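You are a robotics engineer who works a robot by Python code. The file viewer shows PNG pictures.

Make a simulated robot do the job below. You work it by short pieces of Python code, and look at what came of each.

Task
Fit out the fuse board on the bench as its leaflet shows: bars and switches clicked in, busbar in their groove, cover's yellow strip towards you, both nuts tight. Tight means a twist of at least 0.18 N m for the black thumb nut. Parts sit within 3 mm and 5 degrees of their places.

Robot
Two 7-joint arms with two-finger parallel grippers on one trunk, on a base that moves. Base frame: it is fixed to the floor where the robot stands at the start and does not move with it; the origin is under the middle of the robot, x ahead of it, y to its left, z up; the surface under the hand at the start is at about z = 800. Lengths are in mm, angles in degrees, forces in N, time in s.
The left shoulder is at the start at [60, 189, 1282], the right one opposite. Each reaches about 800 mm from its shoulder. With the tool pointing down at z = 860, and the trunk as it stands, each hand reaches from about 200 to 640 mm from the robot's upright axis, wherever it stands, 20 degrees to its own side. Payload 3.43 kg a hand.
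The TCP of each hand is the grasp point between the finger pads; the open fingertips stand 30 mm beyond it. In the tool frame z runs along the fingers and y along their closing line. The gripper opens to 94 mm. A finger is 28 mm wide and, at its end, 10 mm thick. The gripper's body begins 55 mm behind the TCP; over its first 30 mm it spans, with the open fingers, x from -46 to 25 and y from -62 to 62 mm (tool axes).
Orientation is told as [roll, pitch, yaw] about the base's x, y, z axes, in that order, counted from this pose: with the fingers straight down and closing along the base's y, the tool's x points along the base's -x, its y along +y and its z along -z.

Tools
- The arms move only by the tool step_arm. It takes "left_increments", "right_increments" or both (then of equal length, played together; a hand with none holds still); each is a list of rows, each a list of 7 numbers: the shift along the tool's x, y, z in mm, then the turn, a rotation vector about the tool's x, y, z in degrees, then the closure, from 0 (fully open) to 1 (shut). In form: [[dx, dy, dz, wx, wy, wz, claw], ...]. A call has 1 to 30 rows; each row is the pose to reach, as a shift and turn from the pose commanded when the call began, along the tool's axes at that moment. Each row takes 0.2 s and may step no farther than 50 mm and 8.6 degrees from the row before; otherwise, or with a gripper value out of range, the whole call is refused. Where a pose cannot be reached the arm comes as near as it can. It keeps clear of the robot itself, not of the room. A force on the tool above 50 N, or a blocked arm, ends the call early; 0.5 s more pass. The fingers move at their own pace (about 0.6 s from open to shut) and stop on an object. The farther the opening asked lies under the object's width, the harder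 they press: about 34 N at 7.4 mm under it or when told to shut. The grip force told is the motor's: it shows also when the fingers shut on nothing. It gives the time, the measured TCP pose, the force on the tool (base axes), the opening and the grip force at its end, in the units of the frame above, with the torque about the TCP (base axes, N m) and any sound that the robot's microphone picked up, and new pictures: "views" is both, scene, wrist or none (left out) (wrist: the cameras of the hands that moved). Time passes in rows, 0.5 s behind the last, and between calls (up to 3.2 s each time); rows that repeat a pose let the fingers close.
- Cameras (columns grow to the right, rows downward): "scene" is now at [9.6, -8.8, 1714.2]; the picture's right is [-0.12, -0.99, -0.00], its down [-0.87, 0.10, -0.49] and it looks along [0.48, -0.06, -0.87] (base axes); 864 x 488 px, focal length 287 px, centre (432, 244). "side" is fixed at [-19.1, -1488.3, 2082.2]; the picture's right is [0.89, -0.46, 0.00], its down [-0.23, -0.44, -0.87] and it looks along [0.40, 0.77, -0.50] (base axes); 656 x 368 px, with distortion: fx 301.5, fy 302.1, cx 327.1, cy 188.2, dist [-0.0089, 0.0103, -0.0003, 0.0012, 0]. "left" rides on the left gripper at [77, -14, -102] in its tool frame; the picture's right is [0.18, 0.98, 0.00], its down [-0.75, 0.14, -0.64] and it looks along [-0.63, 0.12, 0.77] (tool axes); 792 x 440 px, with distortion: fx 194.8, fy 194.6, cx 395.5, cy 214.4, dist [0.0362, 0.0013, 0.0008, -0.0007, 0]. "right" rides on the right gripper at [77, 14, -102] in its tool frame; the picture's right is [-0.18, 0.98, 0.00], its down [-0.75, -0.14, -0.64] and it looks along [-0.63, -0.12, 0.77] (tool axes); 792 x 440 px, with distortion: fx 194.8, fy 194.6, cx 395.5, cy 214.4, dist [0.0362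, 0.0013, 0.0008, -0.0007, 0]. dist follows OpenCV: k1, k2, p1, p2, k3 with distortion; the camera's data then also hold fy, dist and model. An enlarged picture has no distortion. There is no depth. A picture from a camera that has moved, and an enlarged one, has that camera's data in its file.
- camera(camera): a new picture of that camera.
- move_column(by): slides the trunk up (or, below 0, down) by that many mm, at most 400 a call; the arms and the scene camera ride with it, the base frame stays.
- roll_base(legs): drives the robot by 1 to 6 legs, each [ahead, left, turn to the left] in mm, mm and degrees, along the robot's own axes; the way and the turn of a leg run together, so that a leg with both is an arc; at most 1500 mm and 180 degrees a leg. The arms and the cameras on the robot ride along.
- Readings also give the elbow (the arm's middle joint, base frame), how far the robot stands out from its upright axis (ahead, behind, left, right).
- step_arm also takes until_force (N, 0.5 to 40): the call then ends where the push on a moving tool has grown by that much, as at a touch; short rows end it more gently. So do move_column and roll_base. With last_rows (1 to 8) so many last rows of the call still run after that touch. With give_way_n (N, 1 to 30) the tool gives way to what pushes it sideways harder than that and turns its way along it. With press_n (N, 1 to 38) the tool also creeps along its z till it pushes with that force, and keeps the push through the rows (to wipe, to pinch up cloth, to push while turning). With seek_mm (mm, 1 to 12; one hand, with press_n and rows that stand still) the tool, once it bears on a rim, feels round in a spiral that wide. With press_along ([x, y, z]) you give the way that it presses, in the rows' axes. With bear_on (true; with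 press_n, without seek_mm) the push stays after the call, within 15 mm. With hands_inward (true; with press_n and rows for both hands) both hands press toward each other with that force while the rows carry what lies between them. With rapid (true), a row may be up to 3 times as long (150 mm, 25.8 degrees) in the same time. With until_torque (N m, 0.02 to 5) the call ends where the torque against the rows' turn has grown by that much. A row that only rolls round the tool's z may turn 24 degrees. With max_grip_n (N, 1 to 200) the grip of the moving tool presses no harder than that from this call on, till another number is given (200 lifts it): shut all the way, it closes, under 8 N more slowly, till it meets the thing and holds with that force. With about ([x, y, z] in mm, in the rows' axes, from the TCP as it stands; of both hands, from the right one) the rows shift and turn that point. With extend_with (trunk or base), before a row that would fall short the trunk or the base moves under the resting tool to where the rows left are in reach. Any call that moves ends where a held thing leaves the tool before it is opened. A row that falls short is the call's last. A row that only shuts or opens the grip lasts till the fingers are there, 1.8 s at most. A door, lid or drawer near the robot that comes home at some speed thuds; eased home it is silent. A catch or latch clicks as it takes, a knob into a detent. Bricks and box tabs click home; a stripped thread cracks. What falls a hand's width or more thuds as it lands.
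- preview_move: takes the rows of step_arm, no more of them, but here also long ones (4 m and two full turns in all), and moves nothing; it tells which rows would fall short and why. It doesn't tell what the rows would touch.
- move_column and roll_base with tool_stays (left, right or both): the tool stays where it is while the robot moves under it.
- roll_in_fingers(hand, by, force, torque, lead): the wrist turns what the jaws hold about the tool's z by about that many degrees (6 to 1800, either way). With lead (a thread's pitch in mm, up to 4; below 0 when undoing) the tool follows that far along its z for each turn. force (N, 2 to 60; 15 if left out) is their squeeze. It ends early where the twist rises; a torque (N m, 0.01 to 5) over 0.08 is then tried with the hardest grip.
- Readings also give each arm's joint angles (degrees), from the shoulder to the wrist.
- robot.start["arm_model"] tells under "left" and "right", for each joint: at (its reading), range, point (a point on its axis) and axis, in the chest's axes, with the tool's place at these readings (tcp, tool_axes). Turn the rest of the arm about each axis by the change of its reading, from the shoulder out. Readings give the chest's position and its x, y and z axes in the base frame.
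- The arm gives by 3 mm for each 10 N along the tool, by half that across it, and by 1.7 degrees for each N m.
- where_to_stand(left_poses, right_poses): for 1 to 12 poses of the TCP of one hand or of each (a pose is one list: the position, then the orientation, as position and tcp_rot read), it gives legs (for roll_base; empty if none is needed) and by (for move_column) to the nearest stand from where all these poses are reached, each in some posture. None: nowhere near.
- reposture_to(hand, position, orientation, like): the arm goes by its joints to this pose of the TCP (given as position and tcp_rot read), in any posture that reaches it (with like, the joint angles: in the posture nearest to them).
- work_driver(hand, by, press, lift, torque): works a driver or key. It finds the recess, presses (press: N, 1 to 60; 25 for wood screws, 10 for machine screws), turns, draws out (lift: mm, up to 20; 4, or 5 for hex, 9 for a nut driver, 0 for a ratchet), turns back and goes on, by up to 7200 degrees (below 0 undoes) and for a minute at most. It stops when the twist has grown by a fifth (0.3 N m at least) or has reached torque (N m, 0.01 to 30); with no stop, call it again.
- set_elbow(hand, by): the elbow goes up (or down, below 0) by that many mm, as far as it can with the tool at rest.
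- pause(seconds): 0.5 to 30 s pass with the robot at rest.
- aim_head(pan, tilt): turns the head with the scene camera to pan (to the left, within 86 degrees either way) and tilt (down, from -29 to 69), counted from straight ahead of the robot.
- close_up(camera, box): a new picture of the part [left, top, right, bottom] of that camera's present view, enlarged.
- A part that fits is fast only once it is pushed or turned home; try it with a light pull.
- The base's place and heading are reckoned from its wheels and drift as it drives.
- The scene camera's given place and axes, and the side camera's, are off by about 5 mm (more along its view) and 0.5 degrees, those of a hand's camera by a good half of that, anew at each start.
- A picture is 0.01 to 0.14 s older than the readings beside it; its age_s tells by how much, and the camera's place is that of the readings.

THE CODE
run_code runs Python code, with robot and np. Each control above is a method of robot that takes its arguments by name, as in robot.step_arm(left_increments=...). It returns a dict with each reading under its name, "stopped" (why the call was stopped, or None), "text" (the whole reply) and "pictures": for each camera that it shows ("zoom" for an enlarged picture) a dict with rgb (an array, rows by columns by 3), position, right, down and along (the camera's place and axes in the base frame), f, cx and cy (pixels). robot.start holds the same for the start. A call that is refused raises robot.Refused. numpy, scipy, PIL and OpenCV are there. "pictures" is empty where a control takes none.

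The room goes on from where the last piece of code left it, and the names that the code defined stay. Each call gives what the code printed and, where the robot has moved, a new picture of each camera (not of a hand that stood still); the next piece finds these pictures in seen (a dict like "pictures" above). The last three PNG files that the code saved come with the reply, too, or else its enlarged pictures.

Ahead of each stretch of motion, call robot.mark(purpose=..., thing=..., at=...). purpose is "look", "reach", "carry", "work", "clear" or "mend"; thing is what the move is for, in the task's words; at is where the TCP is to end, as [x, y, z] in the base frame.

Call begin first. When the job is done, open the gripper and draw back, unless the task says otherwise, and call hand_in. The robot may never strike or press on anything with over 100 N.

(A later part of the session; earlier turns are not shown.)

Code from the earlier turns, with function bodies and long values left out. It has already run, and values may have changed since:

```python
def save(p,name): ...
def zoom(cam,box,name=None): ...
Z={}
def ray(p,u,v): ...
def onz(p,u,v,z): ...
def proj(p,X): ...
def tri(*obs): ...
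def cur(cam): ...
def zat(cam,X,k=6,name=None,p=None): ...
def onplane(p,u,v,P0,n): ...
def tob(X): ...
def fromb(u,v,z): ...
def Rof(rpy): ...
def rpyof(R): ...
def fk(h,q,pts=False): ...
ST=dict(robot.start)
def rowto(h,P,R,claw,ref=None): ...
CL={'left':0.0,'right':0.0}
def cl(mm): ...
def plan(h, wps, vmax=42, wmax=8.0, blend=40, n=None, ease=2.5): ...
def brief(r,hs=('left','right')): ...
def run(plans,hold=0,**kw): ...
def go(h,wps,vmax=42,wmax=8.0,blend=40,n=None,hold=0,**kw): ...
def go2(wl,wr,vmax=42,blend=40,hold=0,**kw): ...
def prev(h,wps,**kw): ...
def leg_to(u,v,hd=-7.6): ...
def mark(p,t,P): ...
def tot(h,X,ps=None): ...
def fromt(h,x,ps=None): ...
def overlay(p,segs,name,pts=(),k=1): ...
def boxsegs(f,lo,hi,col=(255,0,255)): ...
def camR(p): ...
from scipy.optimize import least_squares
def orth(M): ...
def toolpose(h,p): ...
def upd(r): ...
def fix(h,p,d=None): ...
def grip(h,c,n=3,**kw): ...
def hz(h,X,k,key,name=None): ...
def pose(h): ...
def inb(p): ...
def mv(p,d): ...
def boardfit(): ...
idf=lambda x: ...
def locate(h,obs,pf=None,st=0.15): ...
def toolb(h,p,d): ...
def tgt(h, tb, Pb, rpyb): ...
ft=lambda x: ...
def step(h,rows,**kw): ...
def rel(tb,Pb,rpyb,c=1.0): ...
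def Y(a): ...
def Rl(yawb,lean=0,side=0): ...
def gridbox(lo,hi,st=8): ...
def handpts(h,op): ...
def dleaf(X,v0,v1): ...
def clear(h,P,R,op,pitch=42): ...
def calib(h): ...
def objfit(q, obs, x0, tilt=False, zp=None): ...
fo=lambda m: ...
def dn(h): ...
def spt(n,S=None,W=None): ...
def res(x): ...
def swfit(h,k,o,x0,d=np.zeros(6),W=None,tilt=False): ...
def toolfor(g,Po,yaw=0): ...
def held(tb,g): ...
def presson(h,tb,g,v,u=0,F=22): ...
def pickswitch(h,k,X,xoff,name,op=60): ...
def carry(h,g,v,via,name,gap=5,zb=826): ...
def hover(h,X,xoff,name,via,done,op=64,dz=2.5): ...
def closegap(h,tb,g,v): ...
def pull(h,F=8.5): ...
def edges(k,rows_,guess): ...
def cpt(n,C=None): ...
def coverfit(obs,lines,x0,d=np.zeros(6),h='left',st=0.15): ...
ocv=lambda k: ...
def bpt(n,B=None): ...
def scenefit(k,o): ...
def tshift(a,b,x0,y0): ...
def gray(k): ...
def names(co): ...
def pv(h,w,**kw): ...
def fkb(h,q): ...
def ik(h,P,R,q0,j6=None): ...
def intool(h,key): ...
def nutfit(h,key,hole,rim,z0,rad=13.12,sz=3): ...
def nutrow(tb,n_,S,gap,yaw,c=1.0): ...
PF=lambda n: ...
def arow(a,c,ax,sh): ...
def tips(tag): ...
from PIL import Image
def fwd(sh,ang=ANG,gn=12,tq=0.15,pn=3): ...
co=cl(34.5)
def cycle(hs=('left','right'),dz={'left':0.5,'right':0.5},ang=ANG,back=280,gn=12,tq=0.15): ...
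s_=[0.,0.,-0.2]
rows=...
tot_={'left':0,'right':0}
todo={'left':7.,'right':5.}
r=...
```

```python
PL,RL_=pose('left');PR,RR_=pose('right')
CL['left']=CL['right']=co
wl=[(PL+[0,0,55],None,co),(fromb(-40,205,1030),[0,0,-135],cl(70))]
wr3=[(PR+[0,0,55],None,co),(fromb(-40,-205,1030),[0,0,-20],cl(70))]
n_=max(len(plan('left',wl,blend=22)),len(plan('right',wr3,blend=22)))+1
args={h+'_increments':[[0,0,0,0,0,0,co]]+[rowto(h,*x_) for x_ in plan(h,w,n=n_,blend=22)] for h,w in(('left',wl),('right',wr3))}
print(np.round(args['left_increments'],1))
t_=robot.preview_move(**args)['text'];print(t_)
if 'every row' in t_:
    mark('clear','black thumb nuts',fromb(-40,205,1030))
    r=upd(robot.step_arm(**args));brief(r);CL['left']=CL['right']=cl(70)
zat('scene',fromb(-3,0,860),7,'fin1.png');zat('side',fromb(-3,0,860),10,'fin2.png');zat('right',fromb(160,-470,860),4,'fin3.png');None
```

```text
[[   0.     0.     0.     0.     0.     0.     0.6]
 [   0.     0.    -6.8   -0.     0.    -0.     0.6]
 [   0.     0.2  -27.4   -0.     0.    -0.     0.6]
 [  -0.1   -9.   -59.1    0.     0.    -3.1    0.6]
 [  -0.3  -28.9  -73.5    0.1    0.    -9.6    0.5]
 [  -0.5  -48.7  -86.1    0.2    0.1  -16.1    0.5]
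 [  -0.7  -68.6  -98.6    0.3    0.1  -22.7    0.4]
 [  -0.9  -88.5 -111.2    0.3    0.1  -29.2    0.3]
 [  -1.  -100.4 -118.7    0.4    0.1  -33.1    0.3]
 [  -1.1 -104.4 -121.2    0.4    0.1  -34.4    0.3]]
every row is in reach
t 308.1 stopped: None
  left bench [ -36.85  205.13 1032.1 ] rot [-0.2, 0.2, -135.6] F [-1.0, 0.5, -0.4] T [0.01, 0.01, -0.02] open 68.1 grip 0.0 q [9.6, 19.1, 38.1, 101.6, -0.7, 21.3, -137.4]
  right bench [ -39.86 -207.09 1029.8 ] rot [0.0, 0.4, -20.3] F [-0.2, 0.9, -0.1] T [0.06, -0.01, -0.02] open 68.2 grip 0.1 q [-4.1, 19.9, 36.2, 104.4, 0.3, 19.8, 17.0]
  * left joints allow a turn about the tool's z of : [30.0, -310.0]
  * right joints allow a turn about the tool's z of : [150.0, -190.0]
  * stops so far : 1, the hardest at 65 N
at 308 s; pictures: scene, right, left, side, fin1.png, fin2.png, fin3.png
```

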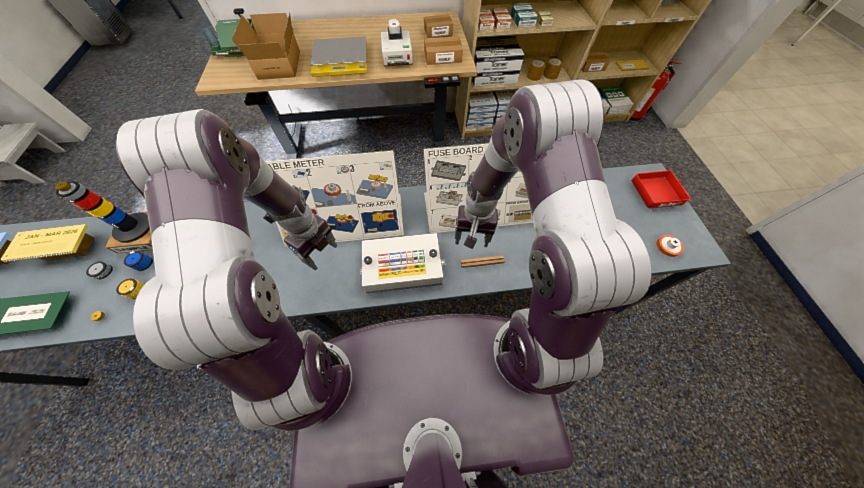

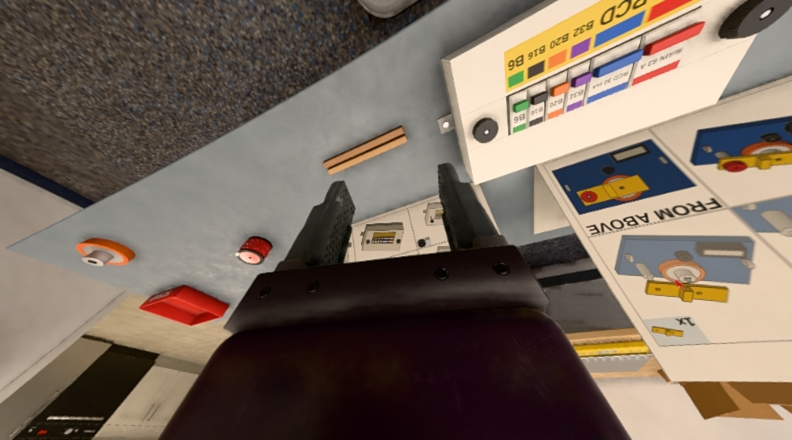

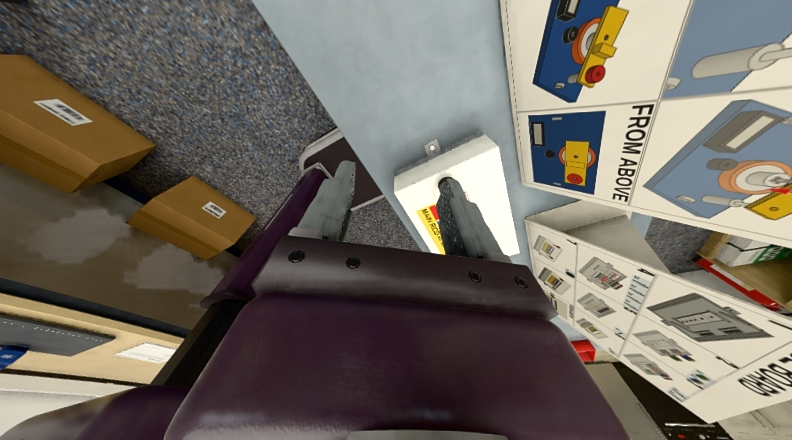

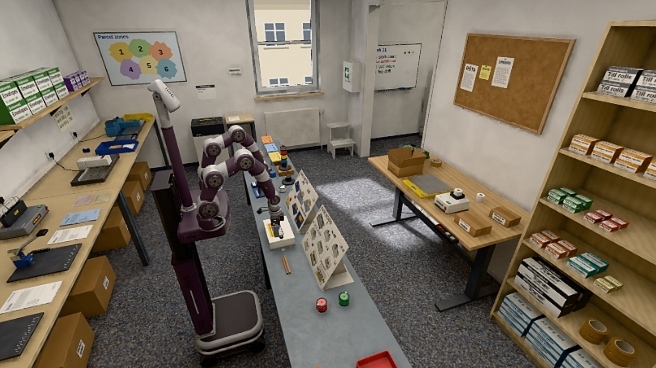

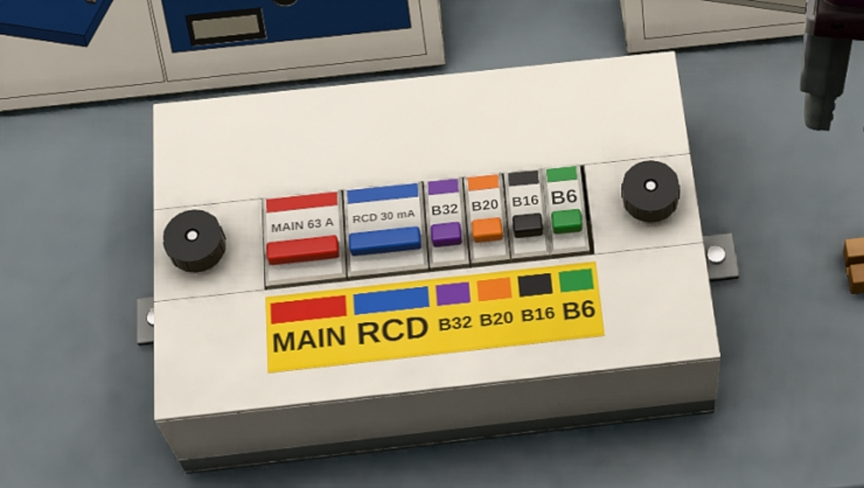

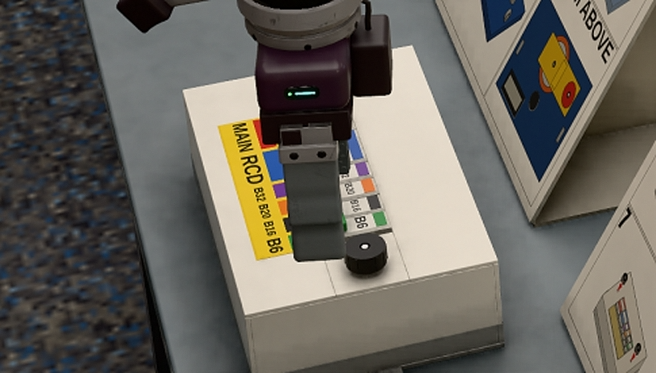

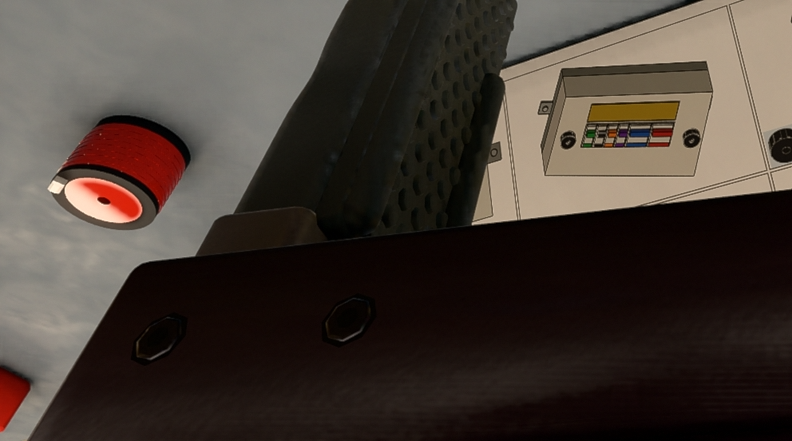

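```python
def gsave(p,n,g=0.6): Image.fromarray((255*(p['rgb']/255.)**g).astype(np.uint8)).save(n)
gsave(zoom('right',[700,0,792,51],None),'g1.png')
gsave(zat('side',fromb(-3,-104,872),24),'g2.png')
gsave(zoom('right',[400,200,460,255]),'g3.png')
```

```text
at 308 s; pictures: g1.png, g2.png, g3.png
```

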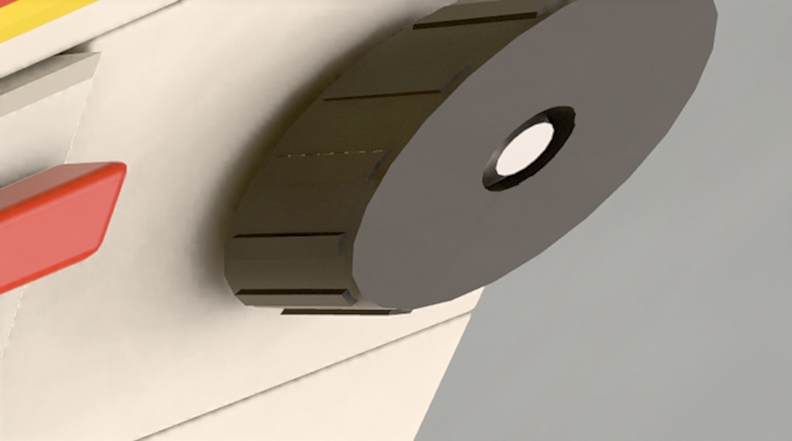

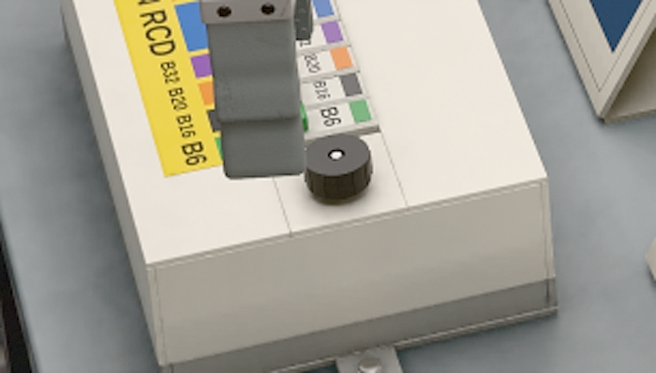

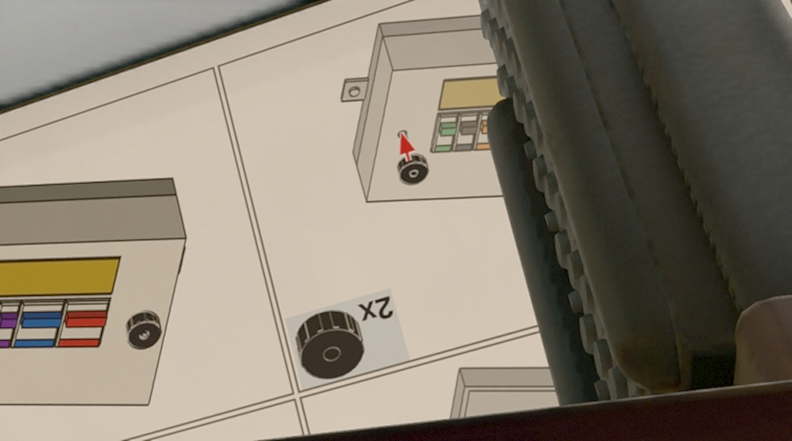

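```python
pr_=cur('right')
Z['lfA']=zoom('right',[356,218,412,249],'g1.png')
Z['lfB']=zoom('right',[390,233,410,245],'g2.png')
Z['lfC']=zoom('right',[359,233,379,245],'g3.png')
print(list(Z.keys()))
```

```text
['base', 'r', 'l', 'rw', 'side', 'side2', 'lw', 'l2', 'mid', 's3', 'sm', 'rw2', 'floor', 'floor2', 'floor3', 'b32s', 'b32r', 'b32d', 'bd', 'cd', 'bl', 'bus1', 'bus2', 'gb', 'rb', 'leg', 'gbs', 'gbr', 'll', 'ls', 's4', 'rs', 'g1', 'g1d', 'g1s', 'fr1', 'fr2', 'fr3', 'g2', 'g3', 'g3d', 'p1', 'p1b', 'p1c', 'bus3', 'bd2', 'll2', 'p2', 'p2b', 'p2c', 'p2d', 'p3', 'p4', 'll3', 'm1', 'bb', 'bs', 'gs', 'b1', 'b1s', 'b1f', 'b1g', 'b2f', 'b3f', 'q1', 'q1b', 'q1f', 'q2', 'q2w', 'q3', 'q4', 'q5', 'q6', 'q7', 'q8', 'q9', 'r1', 'bd3', 'm1b', 'm2', 'r2', 'm3', 'm3b', 'nm1', 'm4', 'm4s', 'm5', 'm5b', 'm6', 's1', 'ms', 'r3', 'r3b', 'r4', 'r5', 'b16s', 't1', 's2', 's3b', 's4b', 's5', 'b20s', 'o1', 'o2', 'o3', 'o3b', 'o4', 'o4b', 'o5', 'e1', 't2', 't3', 't3b', 't4', 't4b', 't5', 'c1', 'e2', 'e3', 'e3b', 'e4', 'e4b', 'e5', 'gr', 'grs', 'lf5', 'u1', 'u1b', 'row', 'u2', 'u2b', 'u2d', 'u3', 'u4', 'u4b', 'u4d', 'u4s', 'v1', 'v1d', 'v1w', 'v2', 'v2d', 'v3', 'v3d', 'v4', 'v4d', 'v5', 'v5d', 'gap1', 'w1d', 'c1b', 'c2', 'c2b', 'c3', 'c4', 'c4b', 'c5', 'c5b', 'c5c', 'c5n', 'c5s', 'c6', 'c6s', 'c6d', 'c7', 'c7s', 'c7d', 'c7b', 'c7n', 'c7e', 'c8', 'c8s', 'c8d', 'c8b', 'c8n', 'ln0', 'ln1', 'rn1', 'rn1b', 'ln2', 'rn2', 'ln3', 'rn3', 'ln4', 'rn4', 'rs0', 'rs0b', 'ls1', 'rs1', 'ls2', 'rs2', 'rs3', 'rs4', 'rs4b', 'ls3', 'ls3b', 'leftt1', 'rightt1', 'leftb1', 'rightb1', 'leftt2', 'rightt2', 'leftt3', 'rightt3', 'leftt4', 'rightt4', 'leftt5', 'rightt5', 'leftt6', 'rightt6', 'x1', 'x2', 'leftt7', 'rightt7', 'leftt8', 'rightt8', 'leftt9', 'rightt9', 'leftt10', 'rightt10', 'lfA', 'lfB', 'lfC']
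at 308 s; pictures: g1.png, g2.png, g3.png
```

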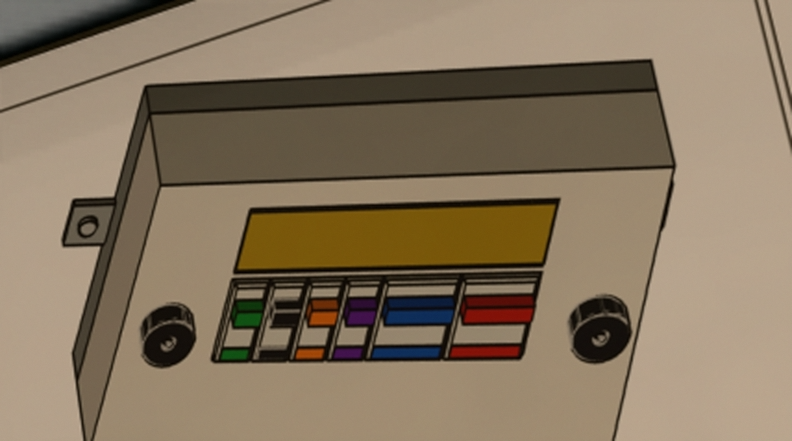

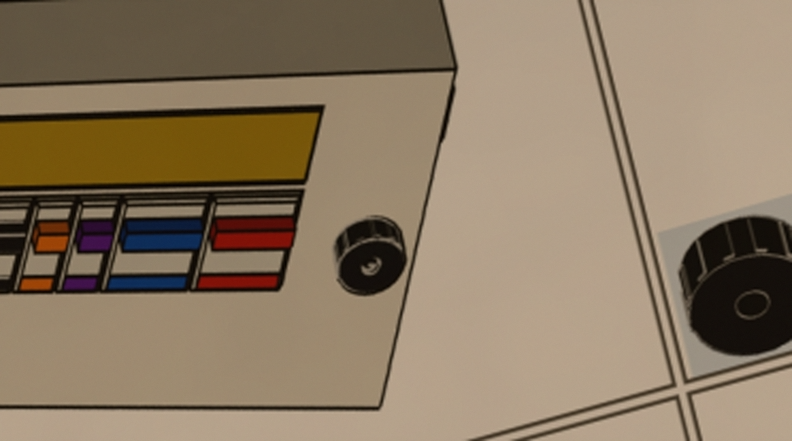

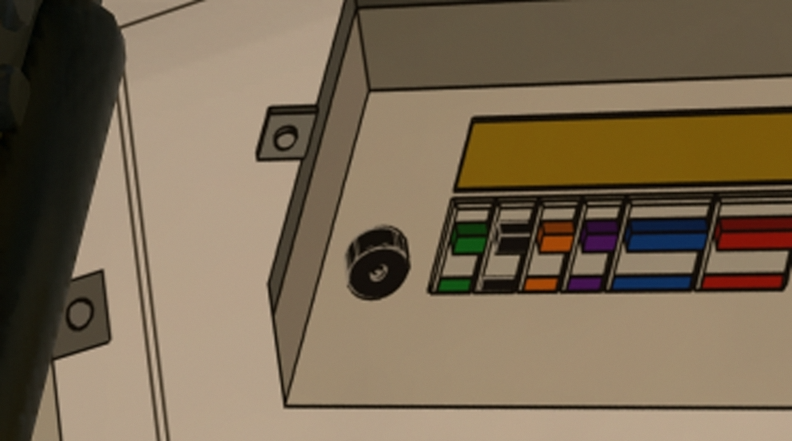

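```python
Z['lfD']=zoom('right',[349,220,417,257])
im=Image.fromarray(Z['lfD']['rgb']).resize((1584,880),Image.LANCZOS);im.save('g1.png')
im=Image.fromarray(Z['lfB']['rgb'][200:310,315:425]).resize((770,770),Image.LANCZOS);im2=Image.fromarray(Z['lfC']['rgb'][205:315,322:432]).resize((770,770),Image.LANCZOS)
Image.fromarray(np.hstack([np.array(im),np.array(im2)])).save('g2.png')
ks_=['r','rw','rw2','leg','lf5','nm1','c5n','c7n','c8n']
Image.fromarray(np.vstack([np.hstack([np.array(Image.fromarray(Z[k]['rgb']).resize((528,294))) for k in ks_[i:i+3]]) for i in (0,3,6)])).save('g3.png')
```

```text
at 308 s; pictures: g1.png, g2.png, g3.png
```

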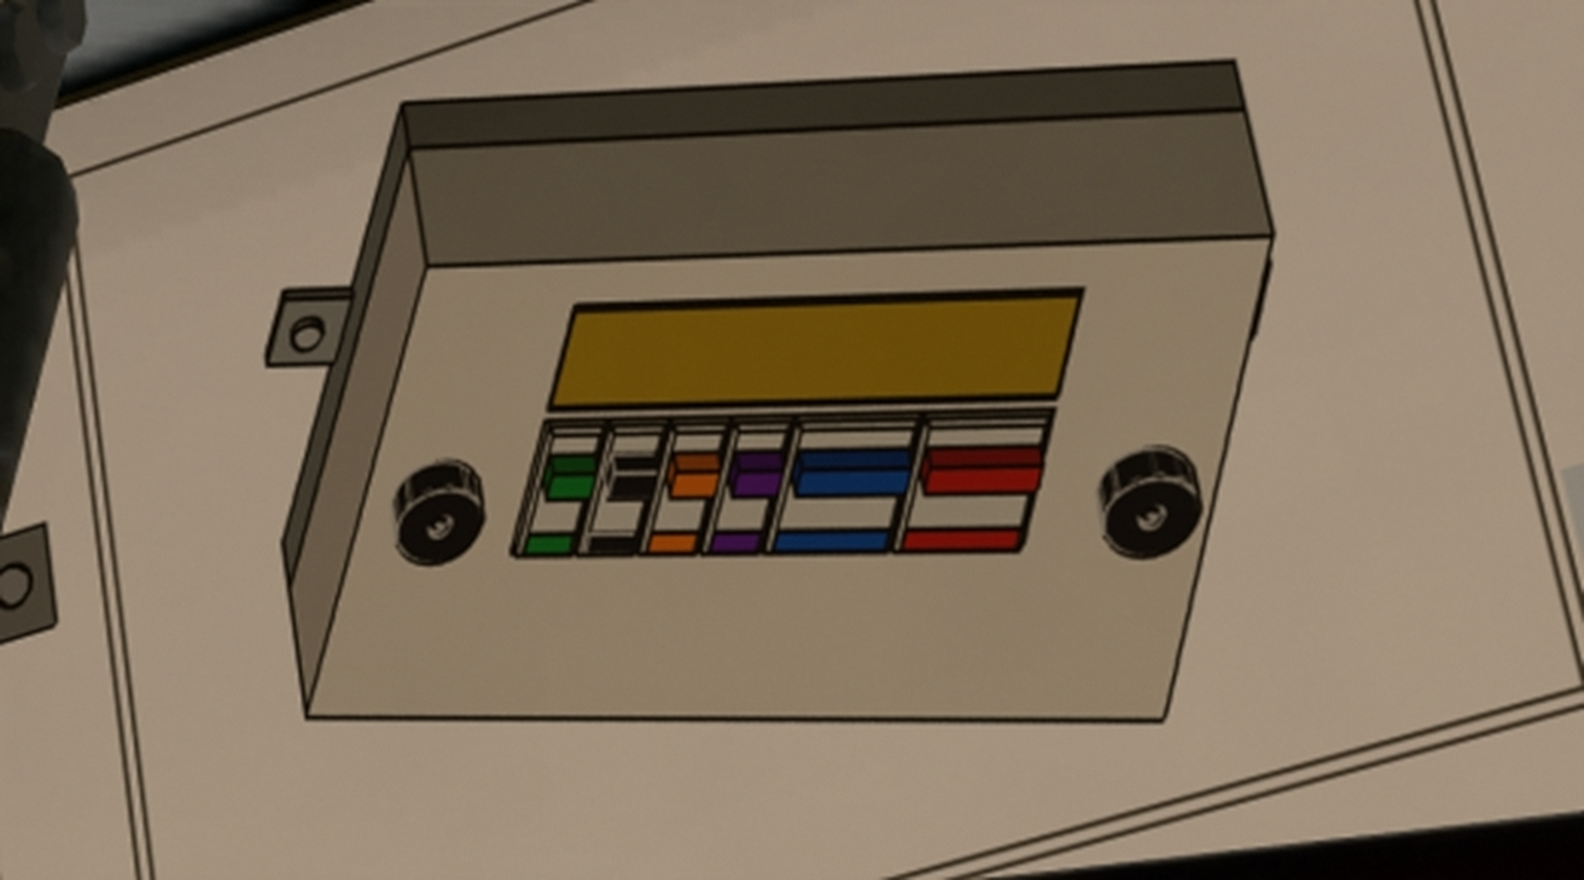

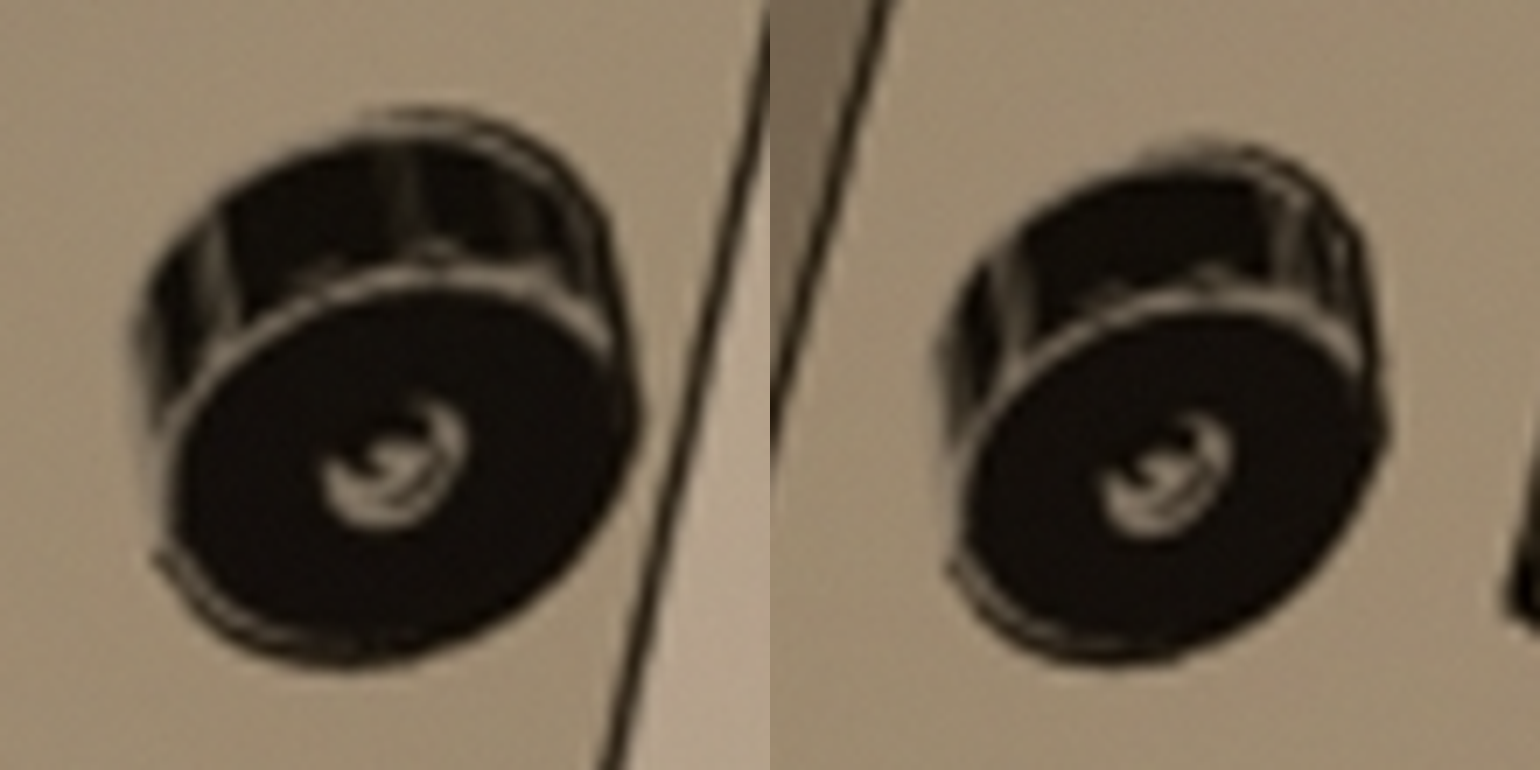

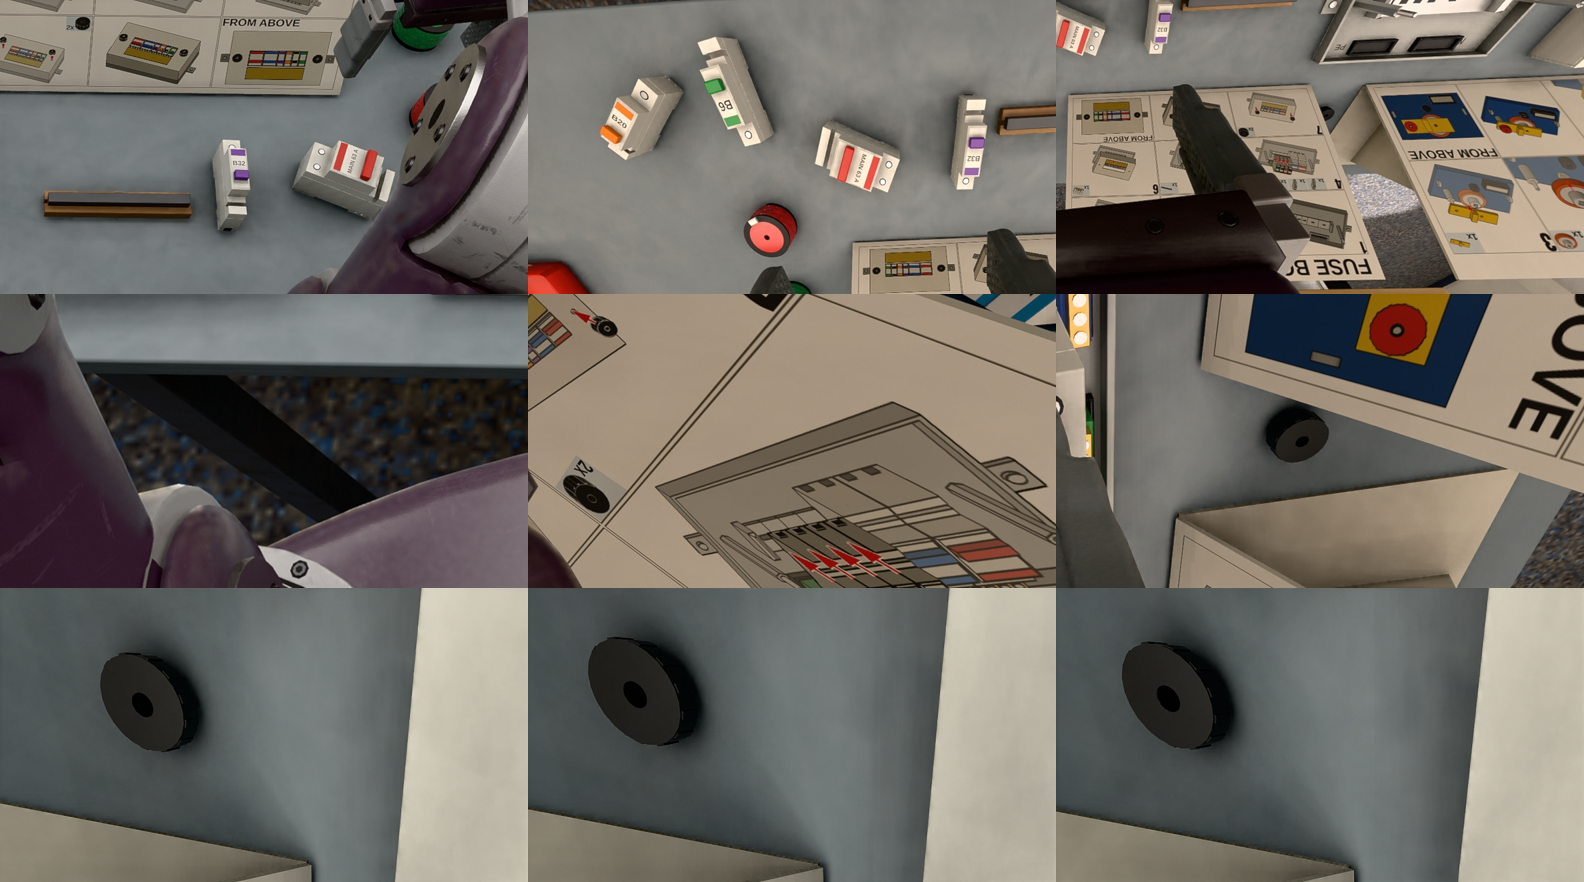

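```python
H_=68.7
pts=[((-80,-125,H_),(428,266)),((-80,125,H_),(1273,235)),((80,125,H_),(1164,720)),((80,-125,H_),(307,717)),((-80,-125,0),(402,103)),((-80,125,0),(1235,61)),((80,-125,0),(283,542))]
A_=[];b_=[]
for X_,(u_,v_) in pts:
    X_=list(X_);A_+=[X_+[1,0,0,0,0]+[-u_*a for a in X_],[0,0,0,0]+X_+[1]+[-v_*a for a in X_]];b_+=[u_,v_]
M_=np.r_[np.linalg.lstsq(np.array(A_,float),np.array(b_,float),rcond=None)[0],1].reshape(3,4)
pj=lambda X_:(M_@np.r_[X_,1])[:2]/(M_@np.r_[X_,1])[2]
print([np.round(pj(X_)-uv,1).tolist() for X_,uv in pts])
for hh in (12,14,16,18): print(hh,pj([0,-104.2,H_+hh]),pj([0,104.2,H_+hh]),'seen (440,523) (1151,514)')
```

```text
[[-0.4, 0.2], [0.4, 0.7], [0.2, -0.2], [-0.1, -0.7], [0.6, -0.4], [-0.5, -0.5], [-0.1, 0.9]]
12 [438.68 517.67] [1150.3   507.99] seen (440,523) (1151,514)
14 [439.44 522.69] [1151.41  513.32] seen (440,523) (1151,514)
16 [440.19 527.72] [1152.51  518.67] seen (440,523) (1151,514)
18 [440.95 532.75] [1153.62  524.01] seen (440,523) (1151,514)
at 308 s; pictures: none, as the robot has not moved
```

```python
pS=inb(zat('scene',fromb(-3,0,860),7,'fin1.png'))
obs=[((-79.6,124.6,868.7),(155,420)),((-79.6,-124.6,868.7),(719,357)),((79.6,-124.6,868.7),(674,52)),((79.6,124.6,868.7),(153,104))]
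s_=least_squares(lambda d_:np.concatenate([proj(mv(pS,np.r_[d_[:3],0,0,d_[3]]),np.array(X_))-uv for X_,uv in obs]),np.zeros(4));print(s_.x,s_.fun.round(1))
qS=mv(pS,np.r_[s_.x[:3],0,0,s_.x[3]])
for hh in (12,14,16,18): print(hh,proj(qS,np.array([0,104.2,868.7+hh])),proj(qS,np.array([0,-104.2,868.7+hh])),'seen (192,235) (651,185)')
for zz in (798,800,802): print(zz,proj(qS,np.array([-79.6,124.6,zz])),proj(qS,np.array([-79.6,-124.6,zz])),'seen (185,474) (714,411)')
```

```text
[ 0.27  1.72 -5.13 -0.34] [-1.  -0.6  0.4 -0.4  0.1 -0.1  0.6  1.1]
12 [193.68 239.35] [652.2  190.72] seen (192,235) (651,185)
14 [192.82 237.41] [652.22 188.7 ] seen (192,235) (651,185)
16 [191.95 235.45] [652.25 186.68] seen (192,235) (651,185)
18 [191.08 233.49] [652.27 184.66] seen (192,235) (651,185)
798 [186.   473.83] [714.33 414.24] seen (185,474) (714,411)
800 [185.15 472.39] [714.46 412.71] seen (185,474) (714,411)
802 [184.3  470.95] [714.6  411.18] seen (185,474) (714,411)
at 308 s; pictures: fin1.png
```

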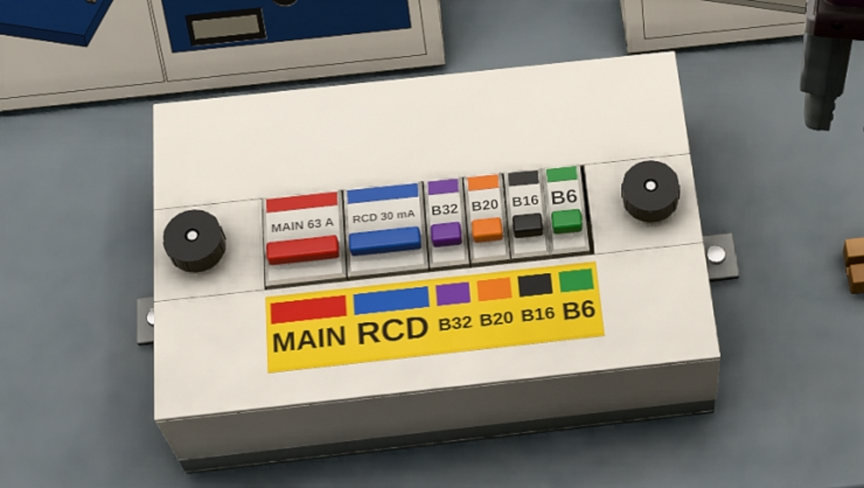

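Request:
hand_in()

```text
Handed in.
```

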